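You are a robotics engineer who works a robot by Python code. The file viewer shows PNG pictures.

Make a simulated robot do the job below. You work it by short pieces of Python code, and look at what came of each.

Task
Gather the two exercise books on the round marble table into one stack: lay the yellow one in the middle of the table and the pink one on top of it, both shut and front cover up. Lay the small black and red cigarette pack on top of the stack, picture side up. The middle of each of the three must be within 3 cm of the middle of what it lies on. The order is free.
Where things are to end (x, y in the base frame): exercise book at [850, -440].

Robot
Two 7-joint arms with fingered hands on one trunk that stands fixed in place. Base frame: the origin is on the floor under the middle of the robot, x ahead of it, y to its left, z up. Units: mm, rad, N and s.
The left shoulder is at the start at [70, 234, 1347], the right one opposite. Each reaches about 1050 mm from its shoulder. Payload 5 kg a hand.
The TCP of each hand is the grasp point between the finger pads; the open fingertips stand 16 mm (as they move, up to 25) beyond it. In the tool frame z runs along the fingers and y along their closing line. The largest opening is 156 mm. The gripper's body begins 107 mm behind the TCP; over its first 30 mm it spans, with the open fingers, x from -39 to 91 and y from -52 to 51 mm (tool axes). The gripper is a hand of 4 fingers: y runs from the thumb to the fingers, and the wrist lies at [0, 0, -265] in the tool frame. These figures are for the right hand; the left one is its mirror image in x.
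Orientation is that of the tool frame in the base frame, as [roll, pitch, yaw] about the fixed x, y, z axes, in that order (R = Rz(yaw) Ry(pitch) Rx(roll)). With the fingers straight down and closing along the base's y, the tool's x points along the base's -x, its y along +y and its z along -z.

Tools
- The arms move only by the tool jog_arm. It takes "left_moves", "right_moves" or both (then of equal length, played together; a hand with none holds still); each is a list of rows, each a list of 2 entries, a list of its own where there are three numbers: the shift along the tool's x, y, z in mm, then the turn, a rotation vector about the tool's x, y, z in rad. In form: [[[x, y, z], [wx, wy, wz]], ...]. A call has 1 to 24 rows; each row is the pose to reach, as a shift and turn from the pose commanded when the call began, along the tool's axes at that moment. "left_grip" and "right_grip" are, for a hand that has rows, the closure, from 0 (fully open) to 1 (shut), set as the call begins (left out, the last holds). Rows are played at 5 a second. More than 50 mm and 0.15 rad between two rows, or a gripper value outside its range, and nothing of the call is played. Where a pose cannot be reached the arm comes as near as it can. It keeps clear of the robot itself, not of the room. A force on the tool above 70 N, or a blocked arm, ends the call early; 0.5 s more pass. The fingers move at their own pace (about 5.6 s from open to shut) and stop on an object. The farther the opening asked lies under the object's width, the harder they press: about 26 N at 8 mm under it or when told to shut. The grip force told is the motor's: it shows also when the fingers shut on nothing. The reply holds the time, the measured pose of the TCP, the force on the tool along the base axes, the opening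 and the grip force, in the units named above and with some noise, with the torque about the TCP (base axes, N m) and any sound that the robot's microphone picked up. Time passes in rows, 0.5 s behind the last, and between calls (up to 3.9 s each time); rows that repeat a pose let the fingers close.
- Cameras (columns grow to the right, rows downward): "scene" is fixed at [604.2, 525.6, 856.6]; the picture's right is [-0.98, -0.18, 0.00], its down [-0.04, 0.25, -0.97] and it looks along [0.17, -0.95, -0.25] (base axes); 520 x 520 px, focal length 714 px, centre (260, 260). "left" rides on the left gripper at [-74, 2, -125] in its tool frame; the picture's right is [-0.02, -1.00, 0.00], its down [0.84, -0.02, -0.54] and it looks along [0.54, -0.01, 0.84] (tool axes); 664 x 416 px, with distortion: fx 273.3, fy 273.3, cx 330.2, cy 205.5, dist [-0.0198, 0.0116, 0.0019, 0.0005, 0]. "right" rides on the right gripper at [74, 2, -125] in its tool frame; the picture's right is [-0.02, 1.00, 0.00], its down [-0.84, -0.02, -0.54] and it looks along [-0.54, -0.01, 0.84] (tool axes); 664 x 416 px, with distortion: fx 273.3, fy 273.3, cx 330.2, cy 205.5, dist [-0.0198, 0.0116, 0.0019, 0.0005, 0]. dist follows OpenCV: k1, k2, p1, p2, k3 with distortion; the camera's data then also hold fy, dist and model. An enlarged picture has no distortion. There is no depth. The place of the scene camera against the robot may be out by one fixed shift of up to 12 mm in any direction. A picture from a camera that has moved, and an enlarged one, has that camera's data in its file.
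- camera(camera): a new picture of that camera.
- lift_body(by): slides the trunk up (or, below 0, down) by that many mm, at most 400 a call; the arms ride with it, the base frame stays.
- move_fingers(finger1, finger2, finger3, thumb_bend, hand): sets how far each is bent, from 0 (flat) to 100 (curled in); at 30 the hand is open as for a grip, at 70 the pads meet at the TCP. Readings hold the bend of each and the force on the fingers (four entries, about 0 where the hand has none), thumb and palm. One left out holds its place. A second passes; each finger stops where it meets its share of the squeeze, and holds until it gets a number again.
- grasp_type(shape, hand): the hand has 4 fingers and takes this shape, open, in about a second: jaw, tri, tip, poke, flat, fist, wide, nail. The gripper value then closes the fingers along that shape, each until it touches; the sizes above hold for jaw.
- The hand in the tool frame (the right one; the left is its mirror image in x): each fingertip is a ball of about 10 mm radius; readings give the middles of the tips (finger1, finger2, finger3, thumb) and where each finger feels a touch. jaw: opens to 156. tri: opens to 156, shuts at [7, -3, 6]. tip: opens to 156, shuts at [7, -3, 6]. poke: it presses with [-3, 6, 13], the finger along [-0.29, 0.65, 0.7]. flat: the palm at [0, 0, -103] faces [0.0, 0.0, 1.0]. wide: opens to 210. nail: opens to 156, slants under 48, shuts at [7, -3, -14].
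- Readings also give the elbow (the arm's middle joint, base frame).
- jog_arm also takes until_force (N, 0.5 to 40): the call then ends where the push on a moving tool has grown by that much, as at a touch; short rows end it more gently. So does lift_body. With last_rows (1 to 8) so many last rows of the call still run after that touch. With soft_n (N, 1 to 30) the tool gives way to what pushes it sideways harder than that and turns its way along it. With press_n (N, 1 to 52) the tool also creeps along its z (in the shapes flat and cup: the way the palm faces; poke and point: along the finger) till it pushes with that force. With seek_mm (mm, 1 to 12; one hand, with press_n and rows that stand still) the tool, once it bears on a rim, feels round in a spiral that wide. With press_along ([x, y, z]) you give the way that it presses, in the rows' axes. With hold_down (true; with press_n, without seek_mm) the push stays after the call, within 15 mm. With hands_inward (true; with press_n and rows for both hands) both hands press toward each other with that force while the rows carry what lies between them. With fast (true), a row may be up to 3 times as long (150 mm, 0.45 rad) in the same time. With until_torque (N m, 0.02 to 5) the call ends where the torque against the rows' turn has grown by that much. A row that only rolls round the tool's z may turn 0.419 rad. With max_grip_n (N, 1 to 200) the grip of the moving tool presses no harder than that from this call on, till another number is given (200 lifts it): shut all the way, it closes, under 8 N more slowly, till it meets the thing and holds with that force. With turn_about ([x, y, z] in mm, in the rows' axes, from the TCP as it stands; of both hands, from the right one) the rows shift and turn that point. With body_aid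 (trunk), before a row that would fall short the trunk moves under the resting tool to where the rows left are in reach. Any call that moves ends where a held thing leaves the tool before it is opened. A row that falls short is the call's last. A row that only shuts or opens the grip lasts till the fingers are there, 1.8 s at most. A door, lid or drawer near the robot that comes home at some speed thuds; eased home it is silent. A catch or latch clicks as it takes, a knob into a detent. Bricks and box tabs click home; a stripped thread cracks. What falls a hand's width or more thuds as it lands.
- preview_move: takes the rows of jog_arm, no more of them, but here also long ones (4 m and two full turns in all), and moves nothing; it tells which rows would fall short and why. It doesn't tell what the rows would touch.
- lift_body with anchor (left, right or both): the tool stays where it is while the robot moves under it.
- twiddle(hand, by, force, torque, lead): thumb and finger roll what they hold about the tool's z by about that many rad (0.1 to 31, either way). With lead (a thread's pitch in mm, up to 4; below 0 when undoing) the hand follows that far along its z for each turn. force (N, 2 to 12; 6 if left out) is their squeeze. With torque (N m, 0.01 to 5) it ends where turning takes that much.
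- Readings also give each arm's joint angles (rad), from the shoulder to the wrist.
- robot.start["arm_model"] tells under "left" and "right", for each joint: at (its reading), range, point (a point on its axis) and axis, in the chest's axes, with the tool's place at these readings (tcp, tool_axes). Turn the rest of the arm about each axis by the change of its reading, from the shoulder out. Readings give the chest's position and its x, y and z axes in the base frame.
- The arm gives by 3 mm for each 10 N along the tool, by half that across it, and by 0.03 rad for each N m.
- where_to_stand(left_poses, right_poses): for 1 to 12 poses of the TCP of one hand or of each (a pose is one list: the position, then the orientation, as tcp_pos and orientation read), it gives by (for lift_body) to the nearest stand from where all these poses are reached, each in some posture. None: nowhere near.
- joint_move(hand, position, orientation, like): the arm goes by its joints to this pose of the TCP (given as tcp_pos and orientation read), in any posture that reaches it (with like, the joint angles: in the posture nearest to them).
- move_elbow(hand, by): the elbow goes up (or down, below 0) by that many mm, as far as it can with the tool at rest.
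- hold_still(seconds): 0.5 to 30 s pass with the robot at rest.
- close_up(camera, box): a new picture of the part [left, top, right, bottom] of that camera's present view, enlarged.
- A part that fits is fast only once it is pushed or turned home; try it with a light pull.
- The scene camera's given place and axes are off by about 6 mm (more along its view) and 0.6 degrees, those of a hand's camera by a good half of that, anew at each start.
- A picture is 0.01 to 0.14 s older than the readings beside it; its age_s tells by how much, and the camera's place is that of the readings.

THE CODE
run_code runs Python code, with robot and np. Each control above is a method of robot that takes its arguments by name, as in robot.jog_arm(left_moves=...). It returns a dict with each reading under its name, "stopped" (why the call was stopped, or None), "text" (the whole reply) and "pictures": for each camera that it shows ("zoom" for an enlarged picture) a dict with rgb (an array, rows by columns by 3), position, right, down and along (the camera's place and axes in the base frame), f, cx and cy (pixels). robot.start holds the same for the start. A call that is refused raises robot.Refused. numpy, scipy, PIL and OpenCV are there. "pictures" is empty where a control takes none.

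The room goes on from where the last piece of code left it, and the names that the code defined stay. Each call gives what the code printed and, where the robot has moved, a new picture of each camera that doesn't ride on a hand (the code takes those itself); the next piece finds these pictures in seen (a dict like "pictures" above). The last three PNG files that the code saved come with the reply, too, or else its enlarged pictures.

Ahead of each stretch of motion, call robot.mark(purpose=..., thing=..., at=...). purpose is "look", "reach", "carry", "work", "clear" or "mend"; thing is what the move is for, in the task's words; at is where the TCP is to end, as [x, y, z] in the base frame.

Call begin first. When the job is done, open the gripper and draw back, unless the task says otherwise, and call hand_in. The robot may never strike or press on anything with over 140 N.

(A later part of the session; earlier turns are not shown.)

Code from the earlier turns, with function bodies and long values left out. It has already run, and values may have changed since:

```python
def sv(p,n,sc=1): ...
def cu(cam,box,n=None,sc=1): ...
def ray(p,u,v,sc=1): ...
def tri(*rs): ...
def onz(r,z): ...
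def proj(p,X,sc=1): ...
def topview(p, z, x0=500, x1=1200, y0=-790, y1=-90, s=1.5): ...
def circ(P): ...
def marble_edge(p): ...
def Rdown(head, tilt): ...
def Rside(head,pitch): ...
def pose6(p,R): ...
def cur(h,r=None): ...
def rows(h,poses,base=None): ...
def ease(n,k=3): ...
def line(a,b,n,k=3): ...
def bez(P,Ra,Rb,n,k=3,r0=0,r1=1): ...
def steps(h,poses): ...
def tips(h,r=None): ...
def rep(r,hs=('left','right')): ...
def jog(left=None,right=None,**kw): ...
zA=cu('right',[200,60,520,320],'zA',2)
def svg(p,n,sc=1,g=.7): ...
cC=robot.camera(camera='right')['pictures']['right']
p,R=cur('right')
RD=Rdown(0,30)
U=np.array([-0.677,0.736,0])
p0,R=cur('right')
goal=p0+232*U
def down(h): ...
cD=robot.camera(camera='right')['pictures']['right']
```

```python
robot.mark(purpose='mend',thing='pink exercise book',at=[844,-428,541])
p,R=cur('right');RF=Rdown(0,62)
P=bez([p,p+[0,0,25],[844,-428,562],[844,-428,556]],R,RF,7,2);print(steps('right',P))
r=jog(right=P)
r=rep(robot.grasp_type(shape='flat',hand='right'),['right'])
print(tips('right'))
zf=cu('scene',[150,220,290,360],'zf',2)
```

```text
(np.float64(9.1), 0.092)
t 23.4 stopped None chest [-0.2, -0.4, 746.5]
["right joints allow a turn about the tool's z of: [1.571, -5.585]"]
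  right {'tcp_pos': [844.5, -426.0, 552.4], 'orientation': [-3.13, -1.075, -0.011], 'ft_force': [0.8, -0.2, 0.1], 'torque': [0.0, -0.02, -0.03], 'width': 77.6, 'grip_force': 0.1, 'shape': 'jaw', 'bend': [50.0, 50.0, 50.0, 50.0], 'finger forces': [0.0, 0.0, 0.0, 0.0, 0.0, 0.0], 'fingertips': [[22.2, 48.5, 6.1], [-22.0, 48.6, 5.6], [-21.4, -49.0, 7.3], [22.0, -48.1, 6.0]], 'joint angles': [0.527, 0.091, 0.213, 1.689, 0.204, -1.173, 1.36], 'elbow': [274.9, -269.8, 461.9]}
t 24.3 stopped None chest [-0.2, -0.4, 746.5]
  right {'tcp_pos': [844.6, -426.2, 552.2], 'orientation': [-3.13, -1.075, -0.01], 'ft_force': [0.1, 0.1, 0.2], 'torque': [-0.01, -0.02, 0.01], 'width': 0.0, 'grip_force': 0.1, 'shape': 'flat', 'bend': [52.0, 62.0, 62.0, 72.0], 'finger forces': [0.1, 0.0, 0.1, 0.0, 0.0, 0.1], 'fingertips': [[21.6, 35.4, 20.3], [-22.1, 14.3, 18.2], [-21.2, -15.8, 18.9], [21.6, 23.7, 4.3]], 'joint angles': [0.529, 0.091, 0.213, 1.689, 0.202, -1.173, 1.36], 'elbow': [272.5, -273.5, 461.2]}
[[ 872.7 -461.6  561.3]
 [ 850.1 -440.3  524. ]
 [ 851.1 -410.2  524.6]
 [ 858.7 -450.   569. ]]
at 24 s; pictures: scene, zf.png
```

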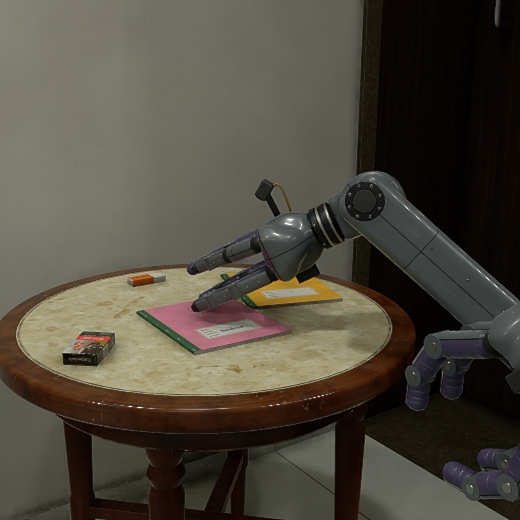

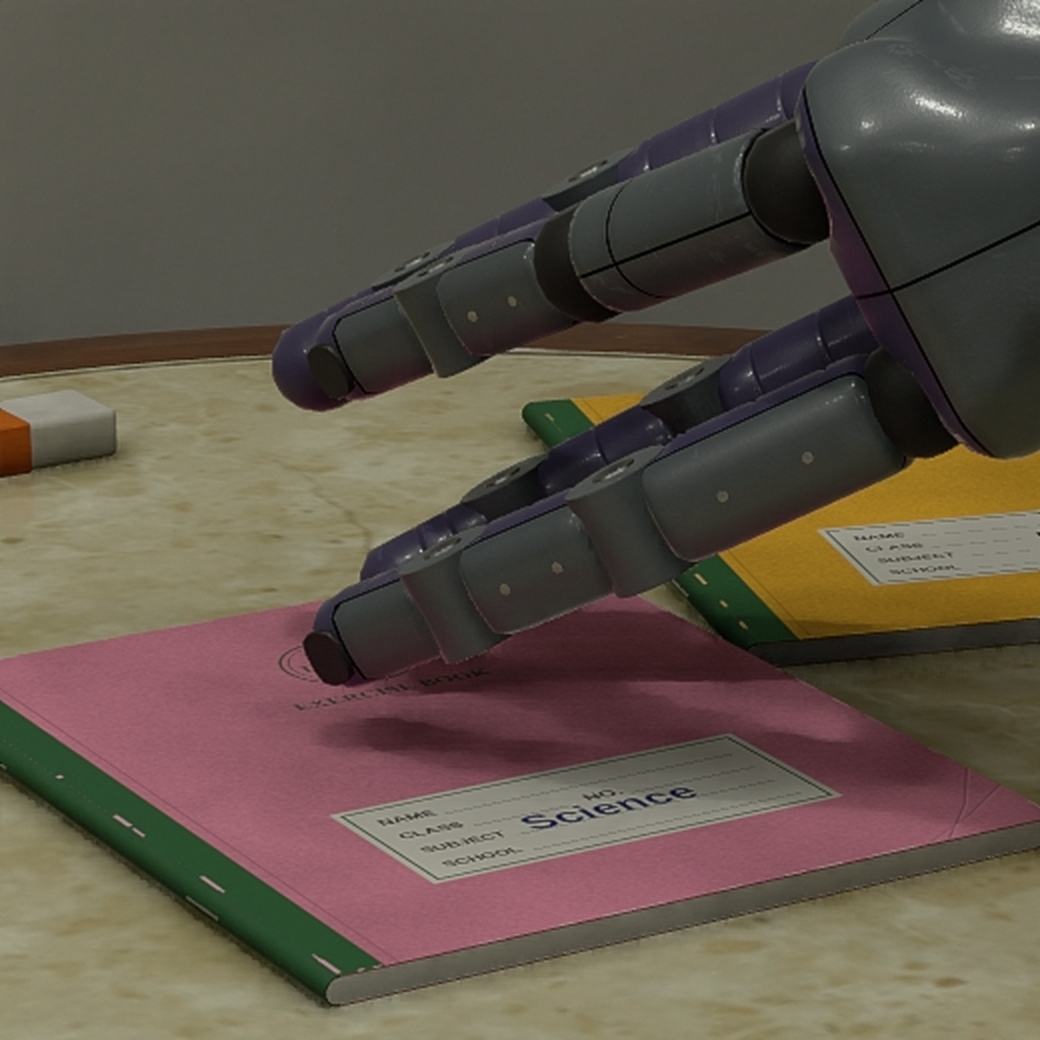

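```python
RF=Rdown(0,66)
r=jog(right=line(cur('right'),([838,-426,544],RF),3,1)+[([838,-426,z],RF) for z in(541,538)],until_force=2)
print(tips('right'))
p0,R=cur('right');goal=p0+232*U
robot.mark(purpose='work',thing='pink exercise book',at=[float(a) for a in goal])
r=jog(right=[(p0+d*U,RF) for d in(0,0,4,12,22,32,38)],press_n=4.5,press_along=down('right'))
print(tips('right'))
cD=robot.camera(camera='right')['pictures']['right'];svg(cD,'cD',2)
```

```text
t 26.1 stopped stopped in row 5 (right hand): the force on the tool changed by as much as was asked; the commanded pose now lies on the row's line, as far along as the tool got chest [-0.3, -0.4, 746.5]
["right joints allow a turn about the tool's z of: [1.222, -6.283]", "stopped in row 5 (right hand): the force on the tool changed by as much as was asked; the commanded pose now lies on the row's line, as far along as the tool got"]
  right {'tcp_pos': [837.1, -426.2, 541.6], 'orientation': [3.136, -1.152, 0.003], 'ft_force': [0.5, -0.5, 2.5], 'torque': [0.0, -0.02, 0.01], 'width': 0.0, 'grip_force': 0.0, 'shape': 'flat', 'bend': [50.0, 64.0, 64.0, 87.0], 'finger forces': [0.0, 0.2, 1.2, 0.0, 0.1, 0.0], 'fingertips': [[21.6, 39.0, 20.9], [-22.6, 10.8, 16.5], [-22.2, -10.3, 17.0], [23.2, 24.9, -1.5]], 'touch': [None, None, [-28.4, -14.4, 27.0], None], 'joint angles': [0.452, 0.068, 0.234, 1.733, 0.225, -1.065, 1.321], 'elbow': [252.4, -264.5, 444.9]}
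[[ 864.9 -465.2  552.9]
 [ 843.  -437.1  514.3]
 [ 843.6 -416.   514.4]
 [ 845.1 -451.1  563.5]]
t 28.0 stopped None chest [-0.5, -0.3, 746.5]
["right joints allow a turn about the tool's z of: [0.698, -5.934]"]
  right {'tcp_pos': [811.6, -400.8, 539.7], 'orientation': [3.128, -1.161, 0.014], 'ft_force': [1.4, -1.5, 5.1], 'torque': [-0.03, -0.1, -0.02], 'width': 0.0, 'grip_force': 0.0, 'shape': 'flat', 'bend': [51.0, 64.0, 64.0, 33.0], 'finger forces': [0.0, 1.3, 3.6, 0.0, 0.0, 0.0], 'fingertips': [[22.0, 39.7, 19.5], [-22.6, 10.8, 16.5], [-22.7, -10.0, 16.5], [21.8, 29.2, -2.7]], 'touch': [None, [-27.8, 14.6, 27.4], [-27.8, -14.9, 26.6], None], 'joint angles': [0.375, 0.017, 0.216, 1.847, 0.188, -1.084, 1.333], 'elbow': [230.9, -246.5, 432.0]}
[[ 838.3 -440.4  552.3]
 [ 817.7 -411.7  512.5]
 [ 817.7 -390.9  512.3]
 [ 817.9 -429.9  560.9]]
at 28 s; pictures: scene, cD.png
```

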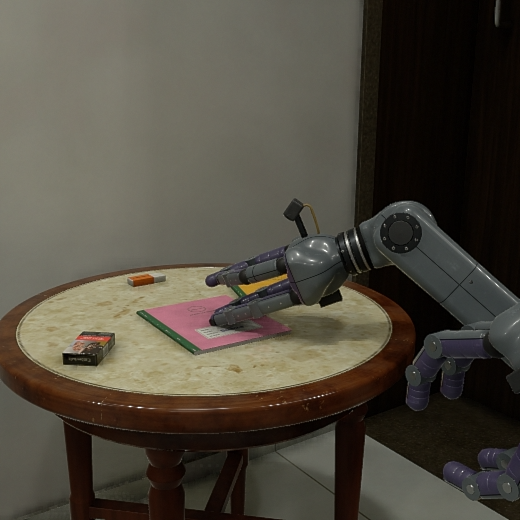

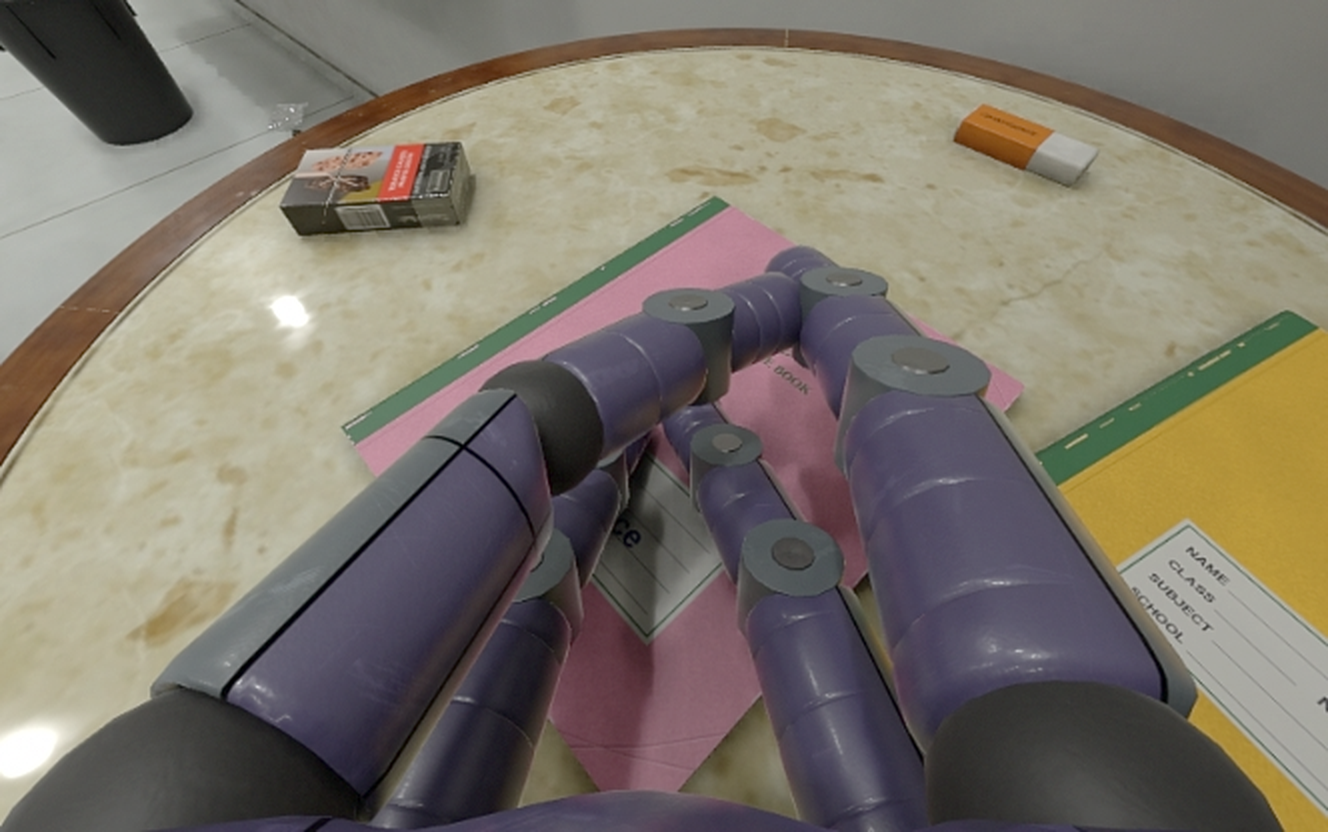

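```python
print('pink corners',onz(ray(cD,716,196,2),504),onz(ray(cD,341,428,2),504),onz(ray(cD,1024,387,2),504))
PC=np.array([831.6,-409.7,504]);RP=Rdown(-47.4,40)
def tcp_for(mid,R,tz=6): return np.array(mid,float)-R@np.array([-22,0,tz])
g=tcp_for(PC+6*U+[0,0,45],RP);print(g)
robot.mark(purpose='mend',thing='pink exercise book',at=[float(a) for a in g-[0,0,39]])
p,R=cur('right')
PR=bez([p,p+[0,0,30],g],R,RP,10,2,r0=.1)
PL=line(cur('left'),([525,-79,502],Rside(-47.4,0)),10,2)
print(steps('right',PR),steps('left',PL))
print(robot.preview_move(left_moves=rows('left',PL+[PL[-1]]*3),right_moves=rows('right',PR+[(g-[0,0,39]+d*U,RP) for d in(0,116,232)]))['text'])
```

```text
pink corners [ 947.3 -426.3  504. ] [ 824.4 -292.3  504. ] [ 837.3 -525.9  504. ]
[ 836.3 -414.9  567.7]
(np.float64(5.2), 0.117) (np.float64(4.5), 0.087)
every row is in reach
left fingertips at the last pose, as now bent (base frame): [[512.0, -98.0, 535.0], [545.0, -69.0, 535.0], [545.0, -69.0, 467.0], [512.0, -98.0, 466.0]]
right fingertips at the last pose, as now bent (base frame): [[669.0, -291.0, 527.0], [667.0, -245.0, 501.0], [682.0, -231.0, 501.0], [668.0, -273.0, 544.0]]
at 28 s; pictures: scene
```

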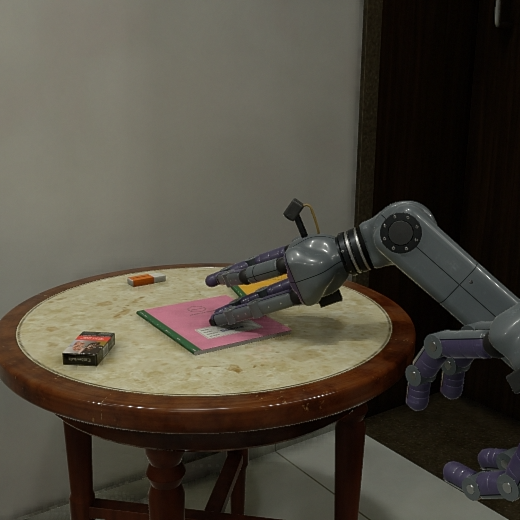

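```python
r=jog(PL,PR)
r=rep(robot.grasp_type(shape='wide',hand='right'),['right'])
print(tips('right'))
cD=robot.camera(camera='right')['pictures']['right'];svg(cD,'cD',2)
```

```text
t 30.6 stopped None chest [-0.2, -0.4, 746.5]
["left joints allow a turn about the tool's z of: [5.236, -3.665]", "right joints allow a turn about the tool's z of: [0.873, -5.934]"]
  left {'tcp_pos': [523.5, -80.4, 501.5], 'orientation': [1.57, 0.002, 0.74], 'ft_force': [-0.4, -0.5, -0.3], 'torque': [0.01, 0.04, -0.02], 'width': 50.7, 'grip_force': 0.1, 'shape': 'jaw', 'bend': [57.0, 57.0, 57.0, 57.0], 'finger forces': [0.1, 0.0, 0.1, 0.1, 0.0, 0.1], 'fingertips': [[-22.3, 34.5, 6.2], [21.7, 33.2, 6.0], [22.0, -34.9, 5.4], [-22.7, -34.7, 6.9]], 'joint angles': [-0.136, 0.627, -0.763, 2.201, -0.614, -0.117, 0.946], 'elbow': [54.1, 422.6, 449.4]}
  right {'tcp_pos': [836.6, -412.7, 566.0], 'orientation': [3.135, -0.693, -0.824], 'ft_force': [0.5, 0.4, -0.2], 'torque': [0.02, 0.01, -0.02], 'width': 0.0, 'grip_force': 0.0, 'shape': 'flat', 'bend': [51.0, 64.0, 64.0, 33.0], 'finger forces': [0.1, 0.0, 0.0, 0.0, 0.1, 0.1], 'fingertips': [[22.0, 39.7, 19.5], [-22.6, 10.8, 16.5], [-22.9, -10.7, 17.4], [21.3, 30.5, -3.2]], 'joint angles': [0.902, -0.11, 0.126, 1.222, -0.639, -1.56, 2.18], 'elbow': [366.9, -202.3, 554.4]}
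t 31.5 stopped None chest [-0.2, -0.4, 746.5]
  right {'tcp_pos': [836.7, -412.9, 565.8], 'orientation': [3.135, -0.693, -0.824], 'ft_force': [0.2, -0.4, -0.4], 'torque': [0.02, -0.02, 0.0], 'width': 190.1, 'grip_force': 0.1, 'shape': 'wide', 'bend': [8.0, 9.0, 9.0, 19.0], 'finger forces': [0.1, 0.0, 0.0, 0.1, 0.0, 0.1], 'fingertips': [[22.2, 113.6, -8.0], [-22.3, 112.6, -9.0], [-22.0, -113.2, -9.0], [21.8, -113.9, -9.9]], 'joint angles': [0.902, -0.11, 0.126, 1.223, -0.639, -1.56, 2.178], 'elbow': [366.9, -202.3, 554.4]}
[[ 761.2 -498.5  586.7]
 [ 738.2 -472.2  559. ]
 [ 904.7 -319.7  558.1]
 [ 927.8 -343.5  586.8]]
at 32 s; pictures: scene, cD.png
```

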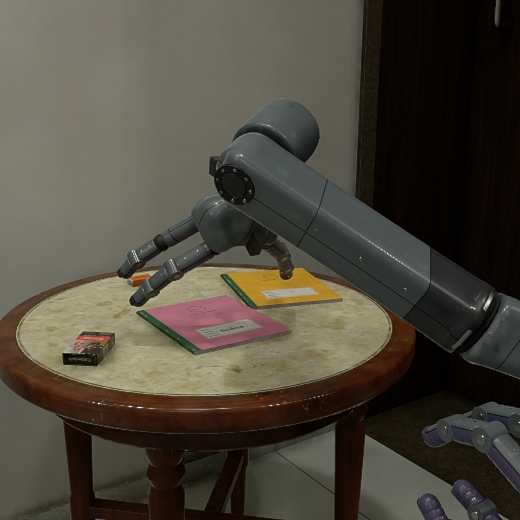

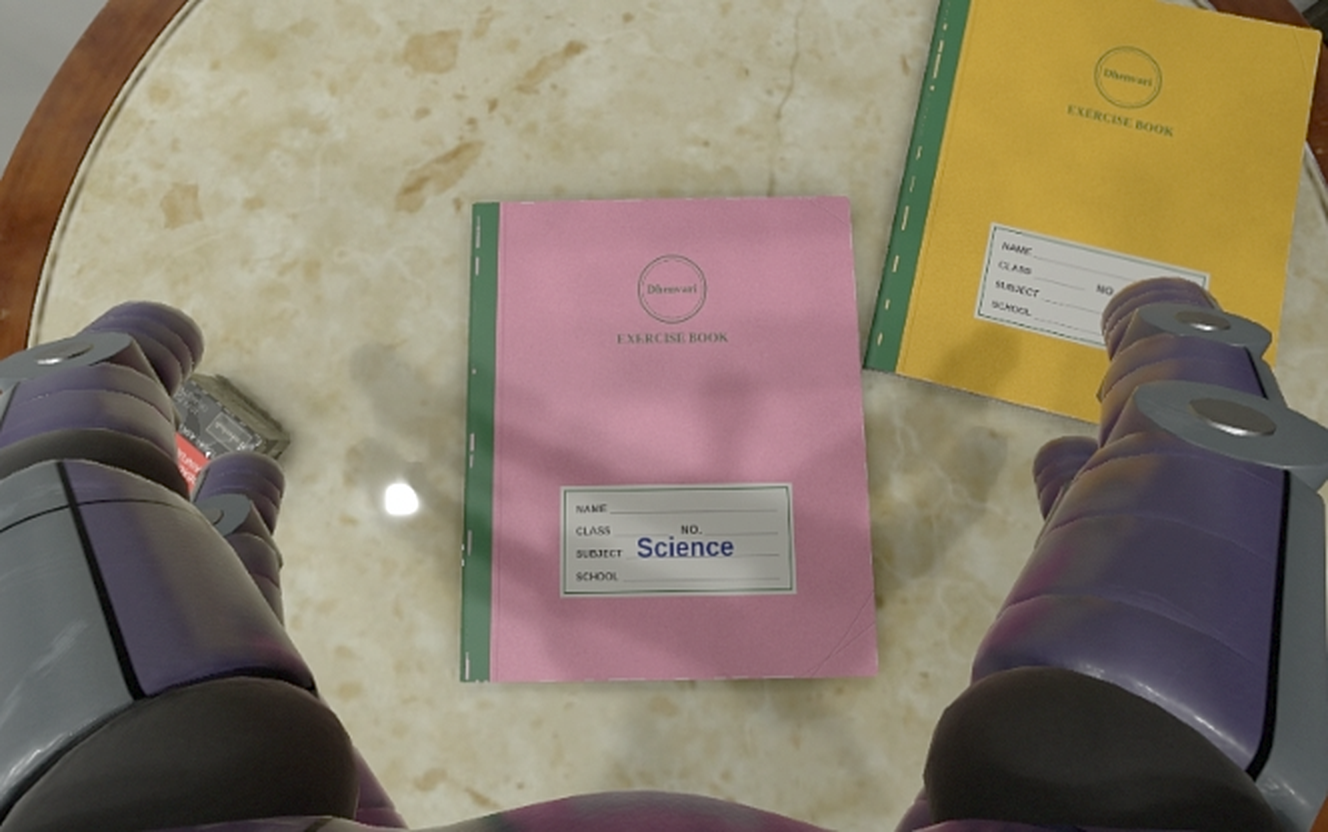

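```python
Q=np.array([onz(ray(cD,*uv,2),504) for uv in[(472,203),(850,196),(879,676),(460,682)]]);print(Q,Q.mean(0),np.linalg.norm(Q-np.roll(Q,1,0),axis=1))
print('Ybl',onz(ray(cD,865,368,2),504),'Ytr',onz(ray(cD,1322,30,2),504))
r=rep(robot.move_elbow(hand='right',by=-20),['right'])
p,R=cur('right');g2=tcp_for(PC+7*U+[0,0,17],RP)
r=jog(right=line((p,R),(g2,RP),7,2),right_grip=0.19)
print(tips('right'))
cD=robot.camera(camera='right')['pictures']['right'];svg(cD,'cD',2)
```

```text
[[ 951.6 -426.   504. ]
 [ 840.8 -527.6  504. ]
 [ 718.4 -394.6  504. ]
 [ 828.3 -292.9  504. ]] [ 834.8 -410.3  504. ] [181.4 150.3 180.8 149.8]
Ybl [ 792.7 -477.6  504. ] Ytr [ 744.2 -707.1  504. ]
t 32.6 stopped None chest [0.3, -0.6, 747.1]
  right {'tcp_pos': [836.6, -413.2, 566.0], 'orientation': [3.133, -0.695, -0.821], 'ft_force': [0.8, -0.6, 0.5], 'torque': [-0.03, -0.01, -0.01], 'width': 209.2, 'grip_force': 0.2, 'shape': 'wide', 'bend': [7.0, 7.0, 7.0, 0.0], 'finger forces': [0.0, 0.0, 0.0, 0.1, 0.0, 0.0], 'fingertips': [[21.9, 116.9, -10.5], [-21.7, 116.5, -10.9], [-22.3, -116.8, -10.2], [21.9, -115.3, -14.0]], 'joint angles': [0.881, -0.024, 0.017, 1.239, -0.525, -1.602, 2.239], 'elbow': [362.1, -228.3, 547.2]}
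t 34.2 stopped None chest [0.3, -0.5, 747.0]
["right joints allow a turn about the tool's z of: [0.873, -5.934]"]
  right {'tcp_pos': [835.1, -413.5, 538.1], 'orientation': [-3.139, -0.698, -0.827], 'ft_force': [-1.2, 0.0, 0.1], 'torque': [-0.01, -0.02, -0.01], 'width': 160.9, 'grip_force': 0.1, 'shape': 'wide', 'bend': [25.0, 25.0, 26.0, 25.0], 'finger forces': [0.1, 0.0, 0.1, 0.0, 0.0, 0.1], 'fingertips': [[22.1, 93.9, 3.4], [-21.5, 93.5, 3.4], [-21.7, -92.9, 3.1], [22.0, -94.0, 1.4]], 'joint angles': [0.833, -0.03, 0.026, 1.253, -0.525, -1.56, 2.251], 'elbow': [352.2, -225.0, 535.6]}
[[ 779.1 -491.3  549.5]
 [ 756.7 -466.4  521.5]
 [ 893.5 -339.7  522. ]
 [ 916.2 -362.8  551.4]]
at 34 s; pictures: scene, cD.png
```

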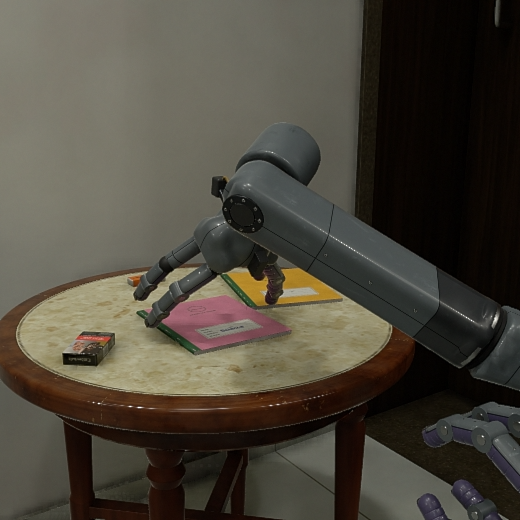

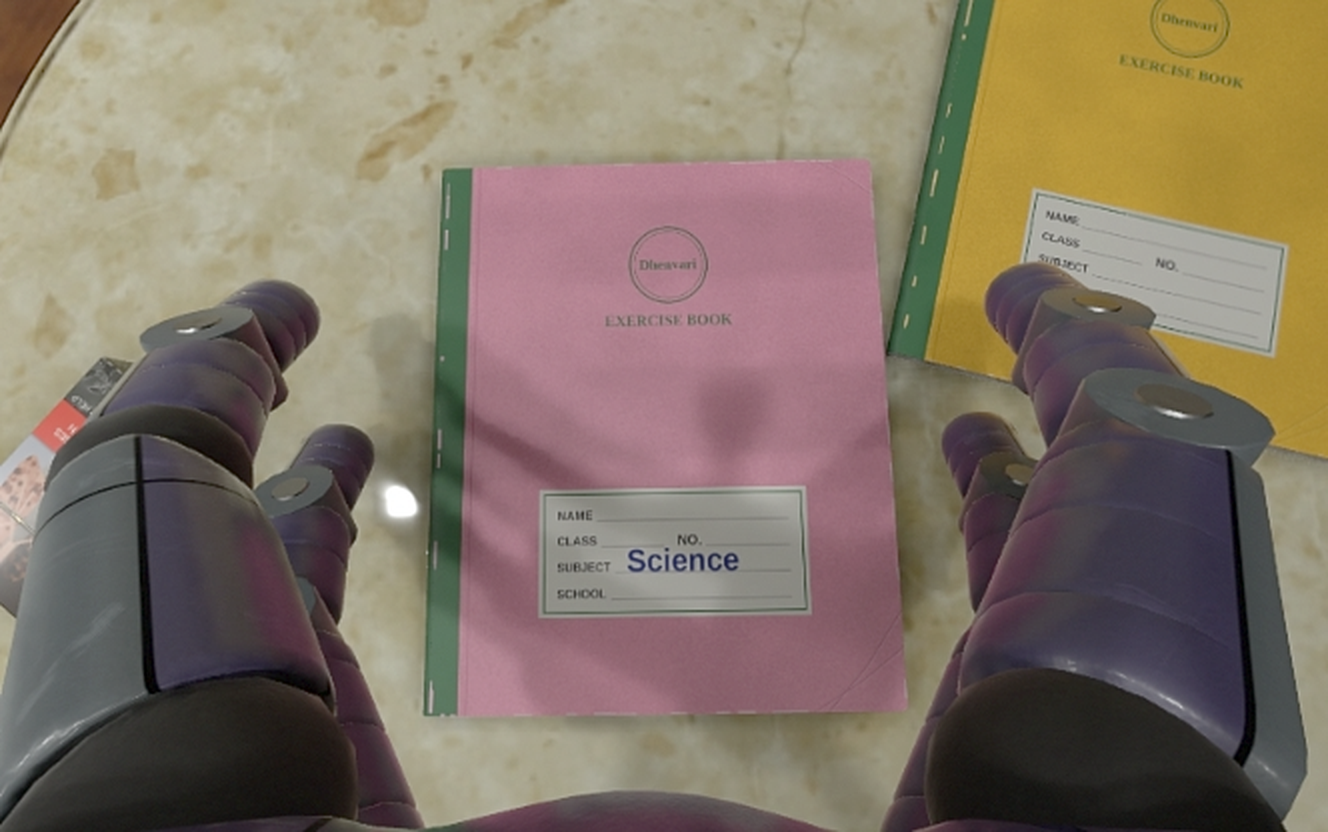

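```python
p,R=cur('right')
r=jog(right=line((p,R),(p+[0,0,-17],RP),6,1),until_force=1.5)
print(tips('right'))
p,R=cur('right')
r=jog(right=[(p,R)]*6,right_grip=0.36,max_grip_n=4,press_n=2.5,press_along=down('right'))
print(tips('right'))
cD=robot.camera(camera='right')['pictures']['right'];svg(cD,'cD',2)
zf=cu('scene',[120,270,210,360],'zf',1.5)
```

```text
t 36.3 stopped stopped in row 6 (right hand): the force on the tool changed by as much as was asked; the commanded pose now lies on the row's line, as far along as the tool got chest [0.3, -0.5, 747.0]
["right joints allow a turn about the tool's z of: [0.873, -6.109]", "stopped in row 6 (right hand): the force on the tool changed by as much as was asked; the commanded pose now lies on the row's line, as far along as the tool got"]
  right {'tcp_pos': [836.3, -414.0, 523.7], 'orientation': [-3.141, -0.697, -0.825], 'ft_force': [0.6, 0.0, 1.2], 'torque': [-0.04, 0.06, 0.02], 'width': 168.9, 'grip_force': 0.1, 'shape': 'wide', 'bend': [25.0, 25.0, 25.0, 21.0], 'finger forces': [0.0, 0.7, 0.0, 0.0, 0.1, 0.1], 'fingertips': [[22.1, 93.9, 3.4], [-22.2, 94.4, 2.9], [-22.1, -94.2, 2.2], [22.2, -94.8, 1.6]], 'touch': [None, [-28.4, 101.1, 10.3], None, None], 'joint angles': [0.813, -0.031, 0.028, 1.244, -0.529, -1.538, 2.264], 'elbow': [349.1, -222.0, 530.1]}
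[[ 780.3 -491.8  535.2]
 [ 756.7 -466.9  507.2]
 [ 894.9 -338.6  507.9]
 [ 918.2 -362.9  536.8]]
t 39.2 stopped None chest [0.0, -0.4, 747.1]
["right joints allow a turn about the tool's z of: [0.873, -6.109]"]
  right {'tcp_pos': [835.1, -414.2, 529.0], 'orientation': [3.139, -0.699, -0.826], 'ft_force': [-0.4, -0.7, 3.7], 'mean force': [-0.5, -0.56, 3.7], 'torque': [-0.04, 0.06, 0.0], 'width': 135.9, 'grip_force': 0.1, 'shape': 'wide', 'bend': [36.0, 35.0, 35.0, 35.0], 'finger forces': [0.0, 3.4, 2.5, 0.0, 0.1, 0.0], 'fingertips': [[22.4, 75.7, 6.4], [-22.6, 78.2, 5.2], [-21.6, -78.4, 6.2], [22.2, -77.2, 6.4]], 'touch': [None, [-26.8, 75.4, 12.1], [-27.1, -73.6, 12.1], None], 'joint angles': [0.82, -0.031, 0.028, 1.25, -0.529, -1.545, 2.257], 'elbow': [347.0, -223.8, 533.7]}
[[ 793.8 -481.1  538.7]
 [ 768.  -456.9  510.6]
 [ 884.3 -351.9  510.2]
 [ 906.2 -377.5  538.2]]
at 39 s; pictures: scene, cD.png, zf.png
```

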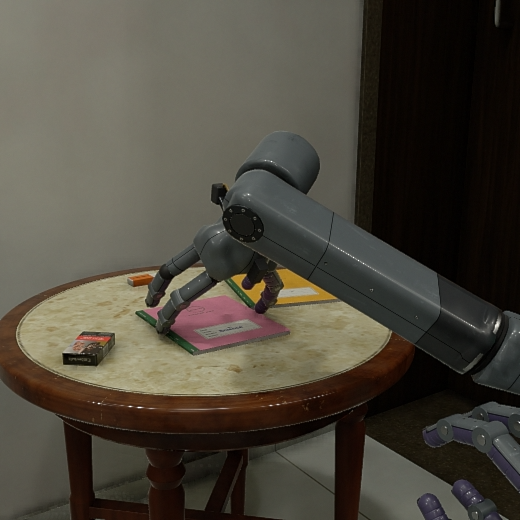

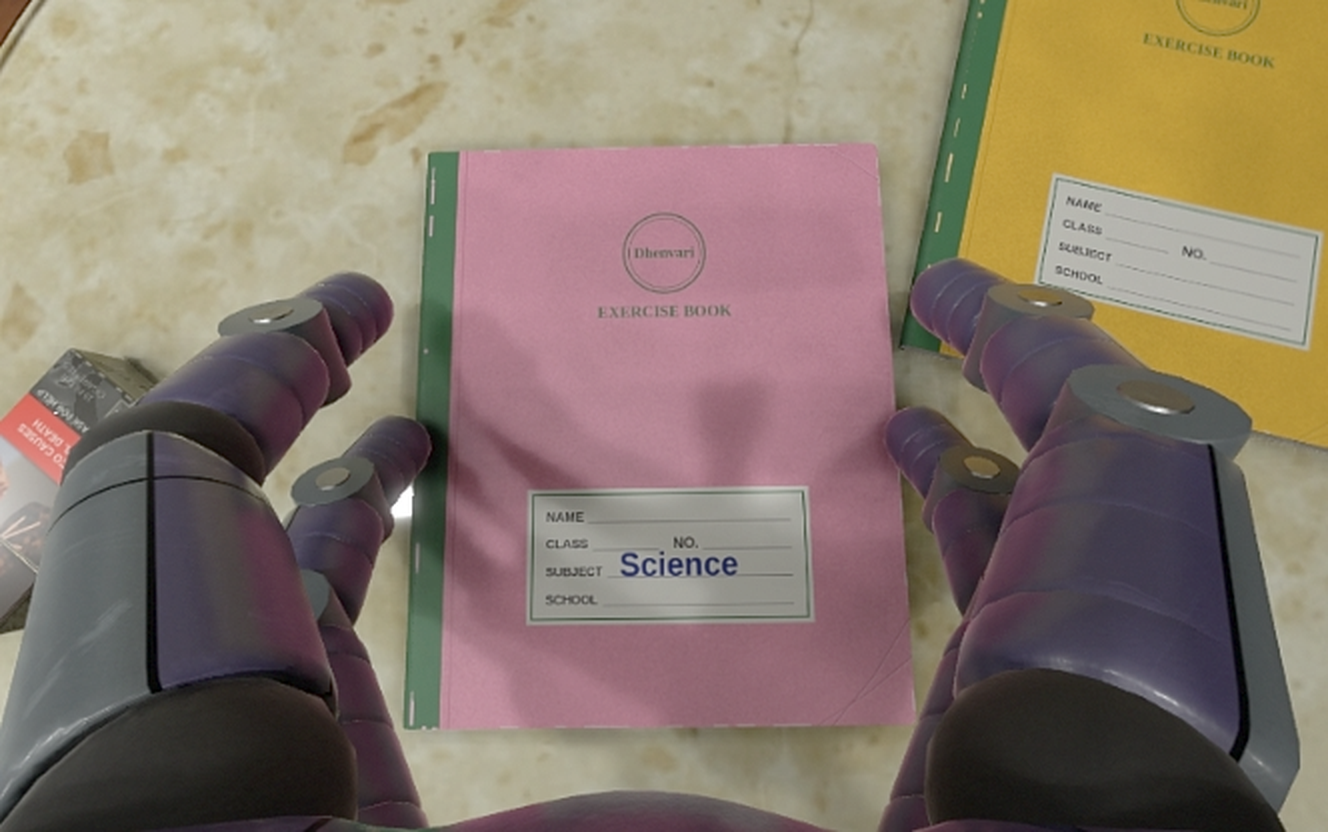

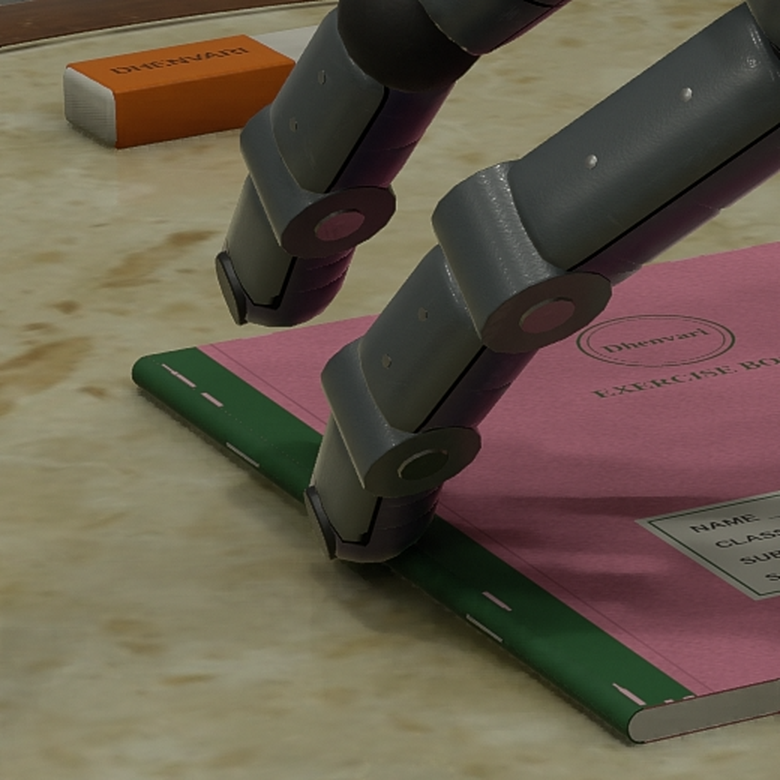

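```python
p0,R=cur('right');goal=p0+232*U
robot.mark(purpose='work',thing='pink exercise book',at=[float(a) for a in goal])
r=jog(right=[(p0+d*U,R) for d in(4,12,24,38,50,58)],press_n=3.7,press_along=down('right'))
print(tips('right'))
cD=robot.camera(camera='right')['pictures']['right'];svg(cD,'cD',2)
```

```text
t 40.9 stopped None chest [0.2, -0.4, 747.0]
["right joints allow a turn about the tool's z of: [0.873, -6.109]"]
  right {'tcp_pos': [796.1, -371.2, 531.1], 'orientation': [3.141, -0.7, -0.823], 'ft_force': [0.2, 0.0, 2.2], 'torque': [-0.03, 0.09, 0.04], 'width': 133.6, 'grip_force': 0.0, 'shape': 'wide', 'bend': [36.0, 36.0, 35.0, 36.0], 'finger forces': [0.1, 2.0, 0.8, 0.0, 0.0, 0.0], 'fingertips': [[22.4, 75.7, 6.4], [-21.7, 76.3, 6.1], [-22.1, -77.0, 5.4], [22.2, -77.2, 6.4]], 'touch': [None, [-27.1, 74.8, 12.8], [-27.4, -73.8, 11.7], None], 'joint angles': [0.716, -0.099, -0.005, 1.424, -0.59, -1.625, 2.255], 'elbow': [325.0, -195.9, 502.6]}
[[ 755.  -438.2  540.7]
 [ 731.5 -413.8  512.5]
 [ 843.4 -309.   512.7]
 [ 867.1 -334.2  540.5]]
at 41 s; pictures: scene, cD.png
```

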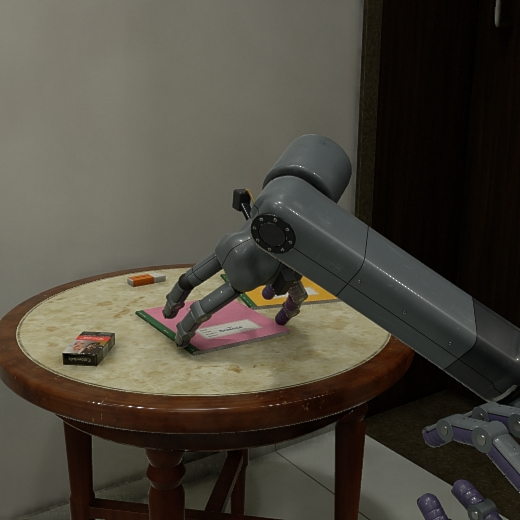

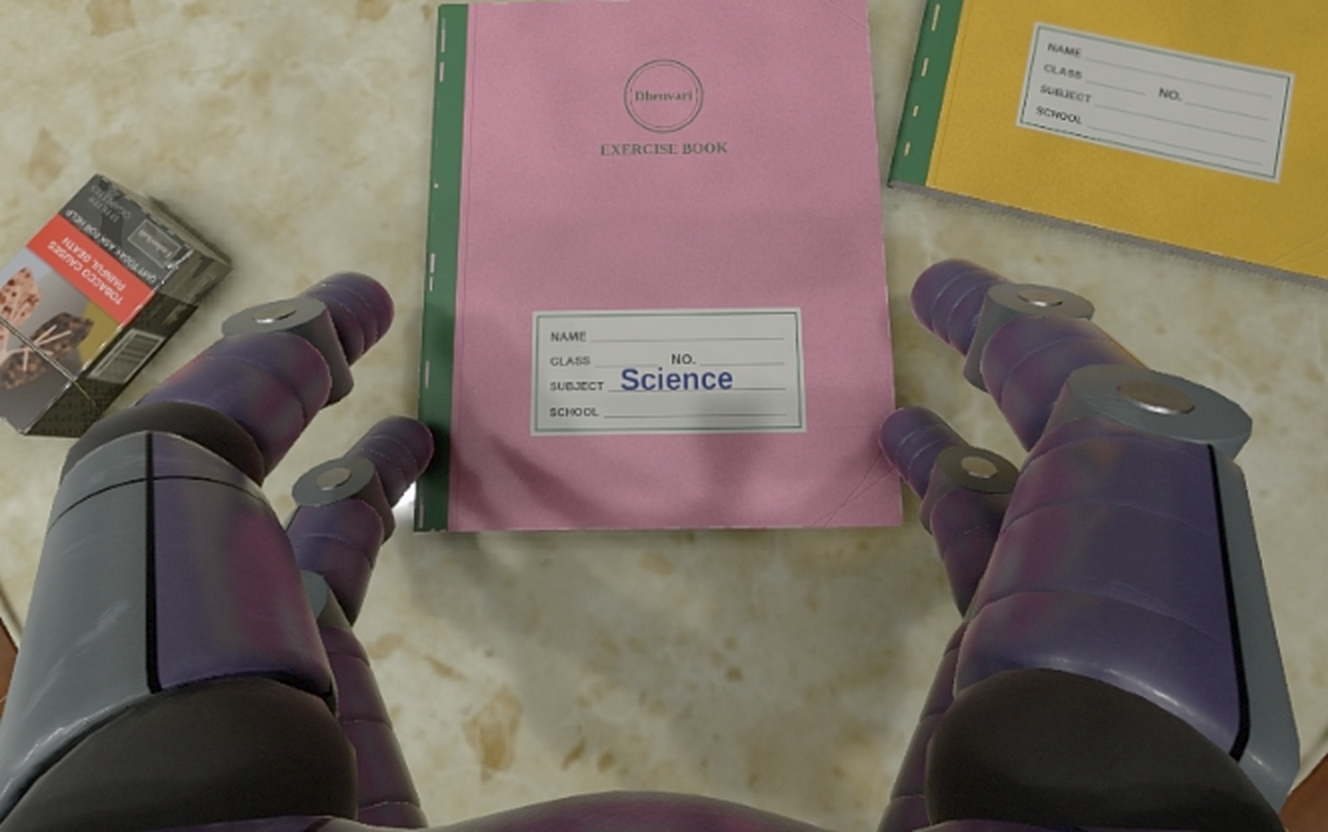

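```python
PC=np.array([833,-410,502.7]);ZT=497.5
p,R=cur('right');g=tcp_for([*(PC-105*U)[:2],ZT+17],RP)
robot.mark(purpose='mend',thing='pink exercise book',at=[float(a) for a in g-[0,0,5]])
P=bez([p,p+[0,0,22],g+[0,0,20],g],R,RP,10,3);print(steps('right',P))
r=jog(right=P,right_grip=0.53)
print(tips('right'))
cD=robot.camera(camera='right')['pictures']['right'];svg(cD,'cD',2)
```

```text
(np.float64(22.5), 0.001)
t 43.3 stopped None chest [-0.4, 1.7, 746.7]
["right joints allow a turn about the tool's z of: [0.698, -5.76]"]
  right {'tcp_pos': [911.5, -496.1, 534.3], 'orientation': [-3.141, -0.693, -0.835], 'ft_force': [-2.6, 1.5, 8.2], 'torque': [0.05, 0.17, -0.04], 'width': 97.9, 'grip_force': 0.0, 'shape': 'wide', 'bend': [45.0, 45.0, 45.0, 45.0], 'finger forces': [0.0, 3.9, 2.6, 0.1, 0.0, 0.0], 'fingertips': [[22.7, 59.3, 6.1], [-22.5, 59.2, 6.2], [-21.5, -58.7, 6.2], [21.6, -58.9, 6.5]], 'touch': [None, [-28.3, 62.3, 17.9], [-28.1, -61.7, 16.5], None], 'joint angles': [1.121, 0.093, 0.052, 0.724, -0.459, -1.318, 2.292], 'elbow': [399.7, -270.6, 626.8]}
[[ 881.9 -551.7  544.1]
 [ 858.7 -526.   515.1]
 [ 946.6 -447.4  515.8]
 [ 969.1 -471.9  543.1]]
at 43 s; pictures: scene, cD.png
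```

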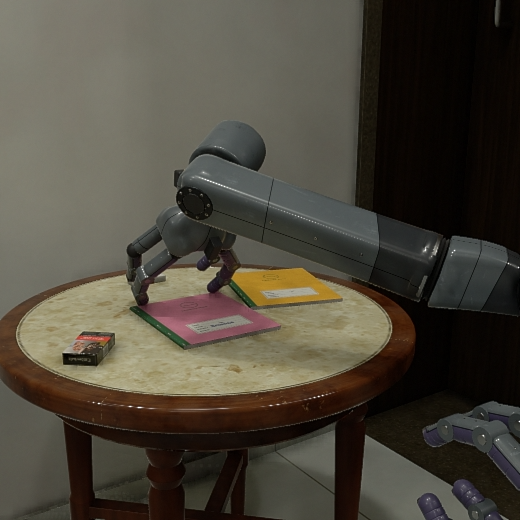

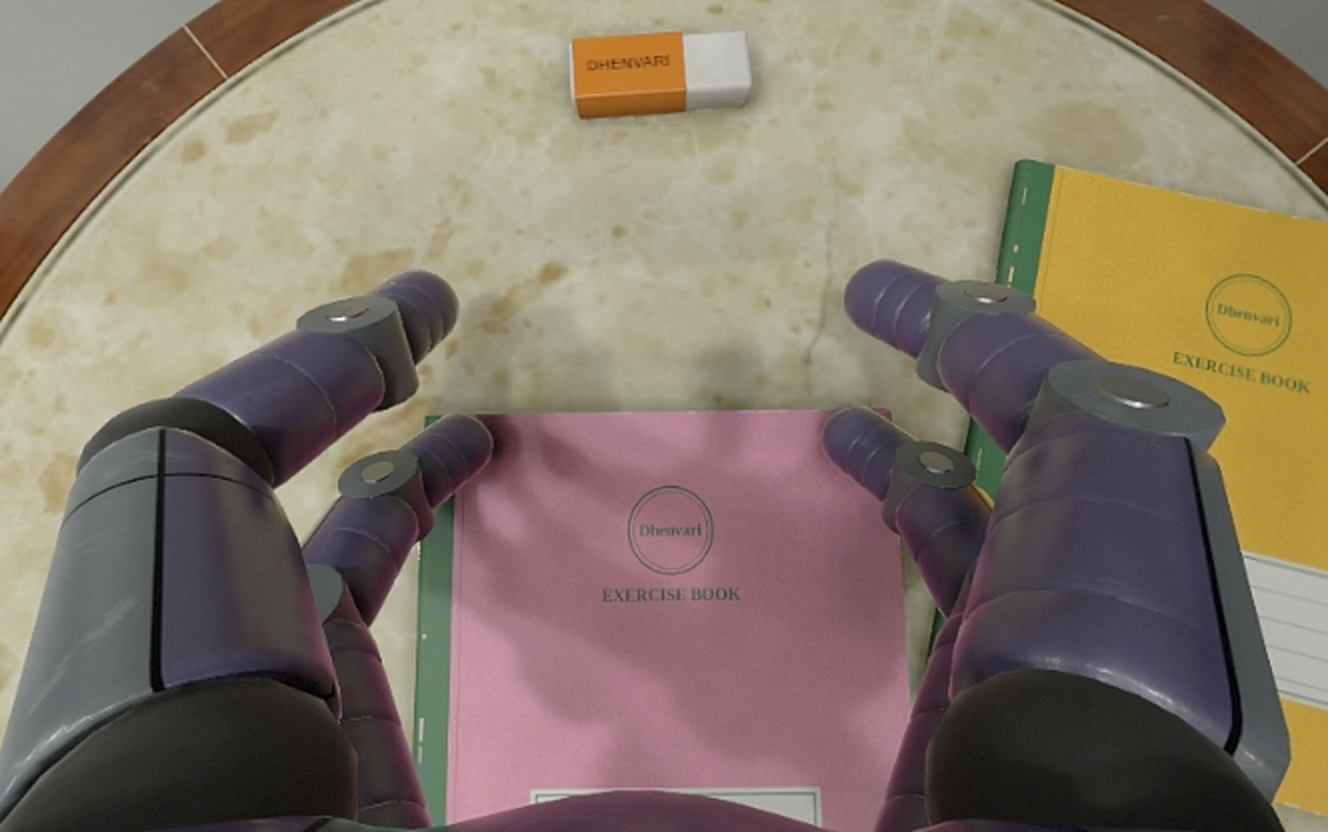

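```python
a,b=onz(ray(cD,425,416,2),502.7),onz(ray(cD,890,407,2),502.7);print(a,b,np.linalg.norm(a-b),np.degrees(np.arctan2(*(a-b)[[1,0]])))
E=(a+b)/2;print('edge',E,(tips('right')[1:3]-E)@U)
p,R=cur('right');g=tcp_for([*(E-12*U)[:2],ZT+19],RP)
r=jog(right=[(p+[0,0,9],RP),(p*.5+g*.5+[0,0,12],RP),(g+[0,0,8],RP),(g+[0,0,2],RP)])
print(tips('right'))
p,R=cur('right')
r=jog(right=line((p,R),([*g[:2],ZT+7+18.7],RP),4,1),until_force=2.5)
print(tips('right'))
cD=robot.camera(camera='right')['pictures']['right'];svg(cD,'cD',2)
zf=cu('scene',[100,260,180,340],'zf',1.5)
```

```text
[ 967.4 -443.9  502.7] [ 856.2 -544.5  502.7] 149.98773048951895 42.14452360341451
edge [ 911.8 -494.2  502.7] [12.6 10.9]
t 44.4 stopped None chest [0.4, 0.0, 747.1]
["right joints allow a turn about the tool's z of: [0.698, -5.585]"]
  right {'tcp_pos': [928.9, -514.6, 533.4], 'orientation': [-3.14, -0.693, -0.825], 'ft_force': [0.6, 0.3, 0.0], 'torque': [-0.03, -0.02, -0.02], 'width': 98.3, 'grip_force': 0.1, 'shape': 'wide', 'bend': [45.0, 45.0, 45.0, 45.0], 'finger forces': [0.0, 0.0, 0.1, 0.1, 0.0, 0.1], 'fingertips': [[22.7, 59.3, 6.1], [-22.5, 59.2, 6.2], [-21.5, -58.7, 6.2], [21.6, -58.9, 6.5]], 'joint angles': [1.229, 0.124, 0.028, 0.529, -0.436, -1.229, 2.309], 'elbow': [407.6, -275.4, 661.1]}
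[[ 899.9 -570.6  543.1]
 [ 876.4 -545.   514.2]
 [ 963.4 -465.5  515. ]
 [ 986.2 -489.8  542.3]]
t 45.7 stopped stopped in row 4 (right hand): the force on the tool changed by as much as was asked; the commanded pose now lies on the row's line, as far along as the tool got chest [0.3, 0.0, 747.1]
["right joints allow a turn about the tool's z of: [0.698, -5.585]", "stopped in row 4 (right hand): the force on the tool changed by as much as was asked; the commanded pose now lies on the row's line, as far along as the tool got"]
  right {'tcp_pos': [930.0, -512.6, 528.9], 'orientation': [-3.14, -0.696, -0.822], 'ft_force': [-0.3, -0.3, 0.9], 'torque': [0.02, 0.06, -0.01], 'width': 98.3, 'grip_force': 0.1, 'shape': 'wide', 'bend': [45.0, 44.0, 45.0, 45.0], 'finger forces': [0.0, 0.5, 0.5, 0.0, 0.0, 0.0], 'fingertips': [[22.7, 59.3, 6.1], [-22.5, 59.2, 6.2], [-21.5, -58.7, 6.2], [21.6, -58.9, 6.5]], 'touch': [None, [-28.3, 62.0, 16.7], [-27.6, -62.0, 17.5], None], 'joint angles': [1.223, 0.122, 0.026, 0.525, -0.44, -1.22, 2.316], 'elbow': [407.3, -277.2, 659.6]}
[[ 901.1 -568.6  538.7]
 [ 877.6 -543.2  509.6]
 [ 964.4 -463.4  510.4]
 [ 987.2 -487.6  537.8]]
at 46 s; pictures: scene, cD.png, zf.png
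```

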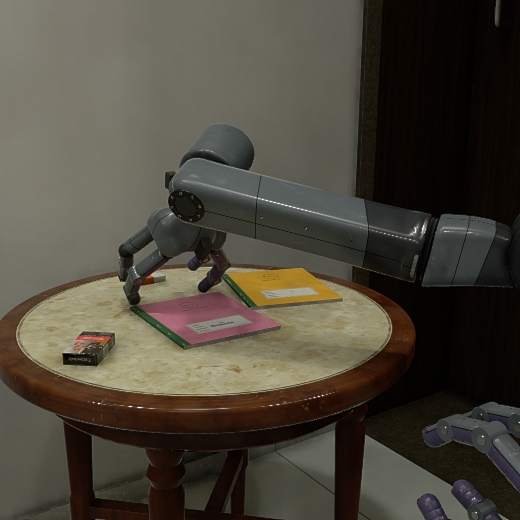

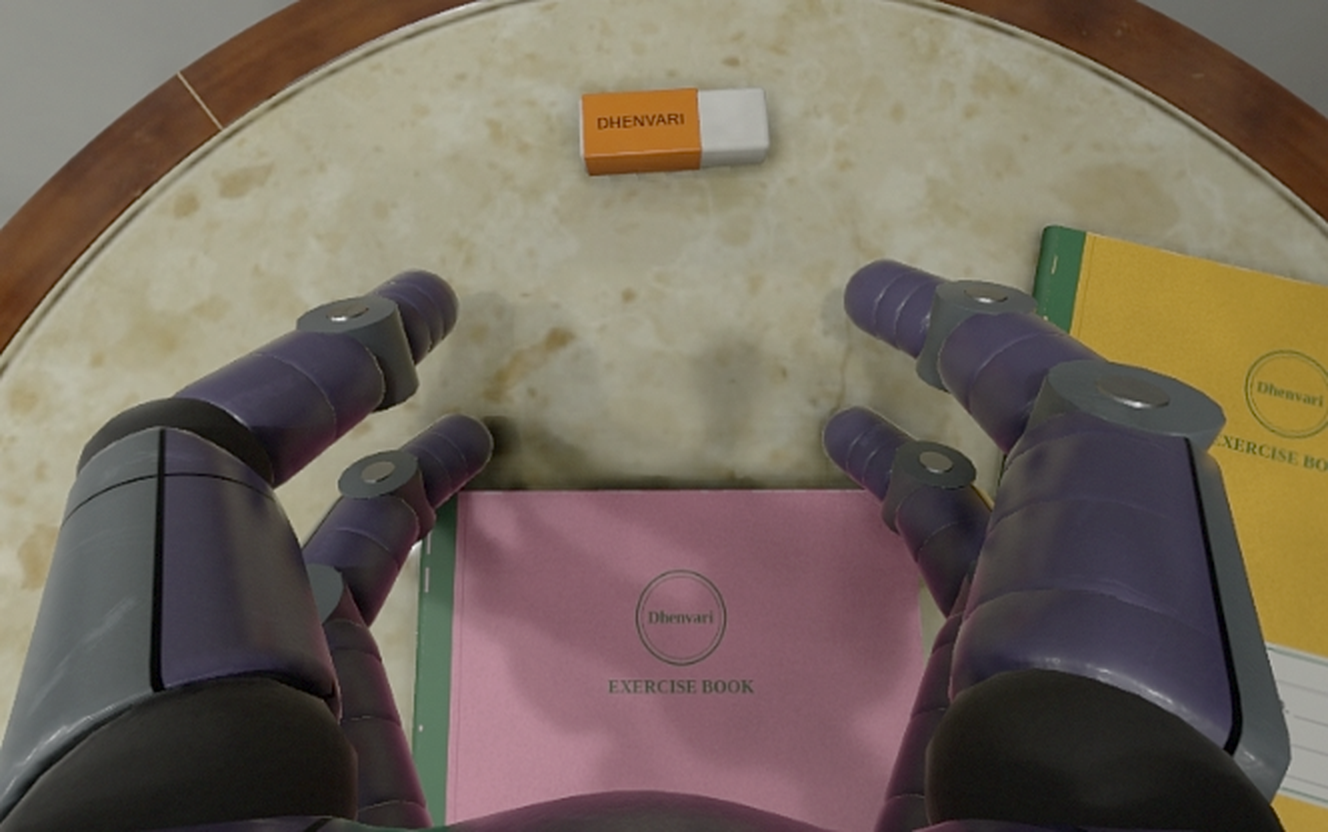

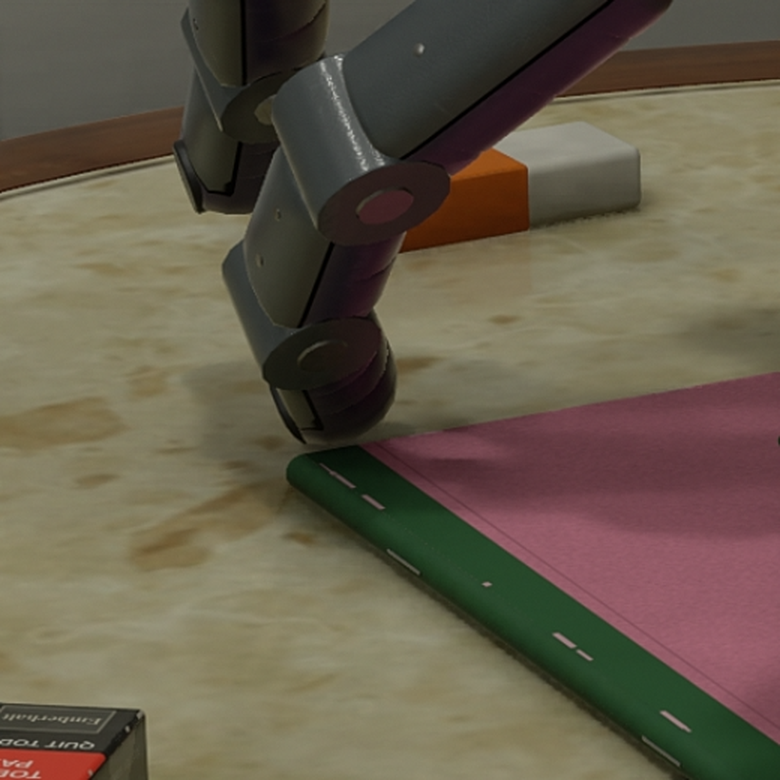

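```python
p0,R=cur('right');goalP=p0+264*U
robot.mark(purpose='work',thing='pink exercise book',at=[float(a) for a in goalP])
r=jog(right=[(p0+d*U,RP) for d in(0,3,8,15,24,35,47,59,70,78)],press_n=3.5,press_along=down('right'))
print(tips('right'))
cD=robot.camera(camera='right')['pictures']['right'];svg(cD,'cD',2)
```

```text
t 48.2 stopped None chest [0.2, 0.1, 747.1]
["right joints allow a turn about the tool's z of: [0.873, -5.934]"]
  right {'tcp_pos': [876.9, -455.4, 528.7], 'orientation': [3.14, -0.708, -0.831], 'ft_force': [1.5, -1.7, 3.5], 'torque': [0.09, -0.09, -0.04], 'width': 98.8, 'grip_force': 0.1, 'shape': 'wide', 'bend': [45.0, 45.0, 45.0, 45.0], 'finger forces': [0.0, 0.8, 3.3, 0.1, 0.0, 0.1], 'fingertips': [[22.7, 59.3, 6.1], [-22.5, 59.2, 6.2], [-21.5, -58.7, 6.2], [21.6, -58.9, 6.5]], 'touch': [None, [-30.3, 60.0, 11.1], [-28.1, -62.3, 16.1], None], 'joint angles': [0.955, 0.023, 0.059, 1.005, -0.511, -1.426, 2.274], 'elbow': [375.2, -243.2, 568.3]}
[[ 847.4 -511.   538.9]
 [ 824.3 -485.6  509.4]
 [ 912.  -406.8  509.9]
 [ 934.3 -431.   537.7]]
at 48 s; pictures: scene, cD.png
```

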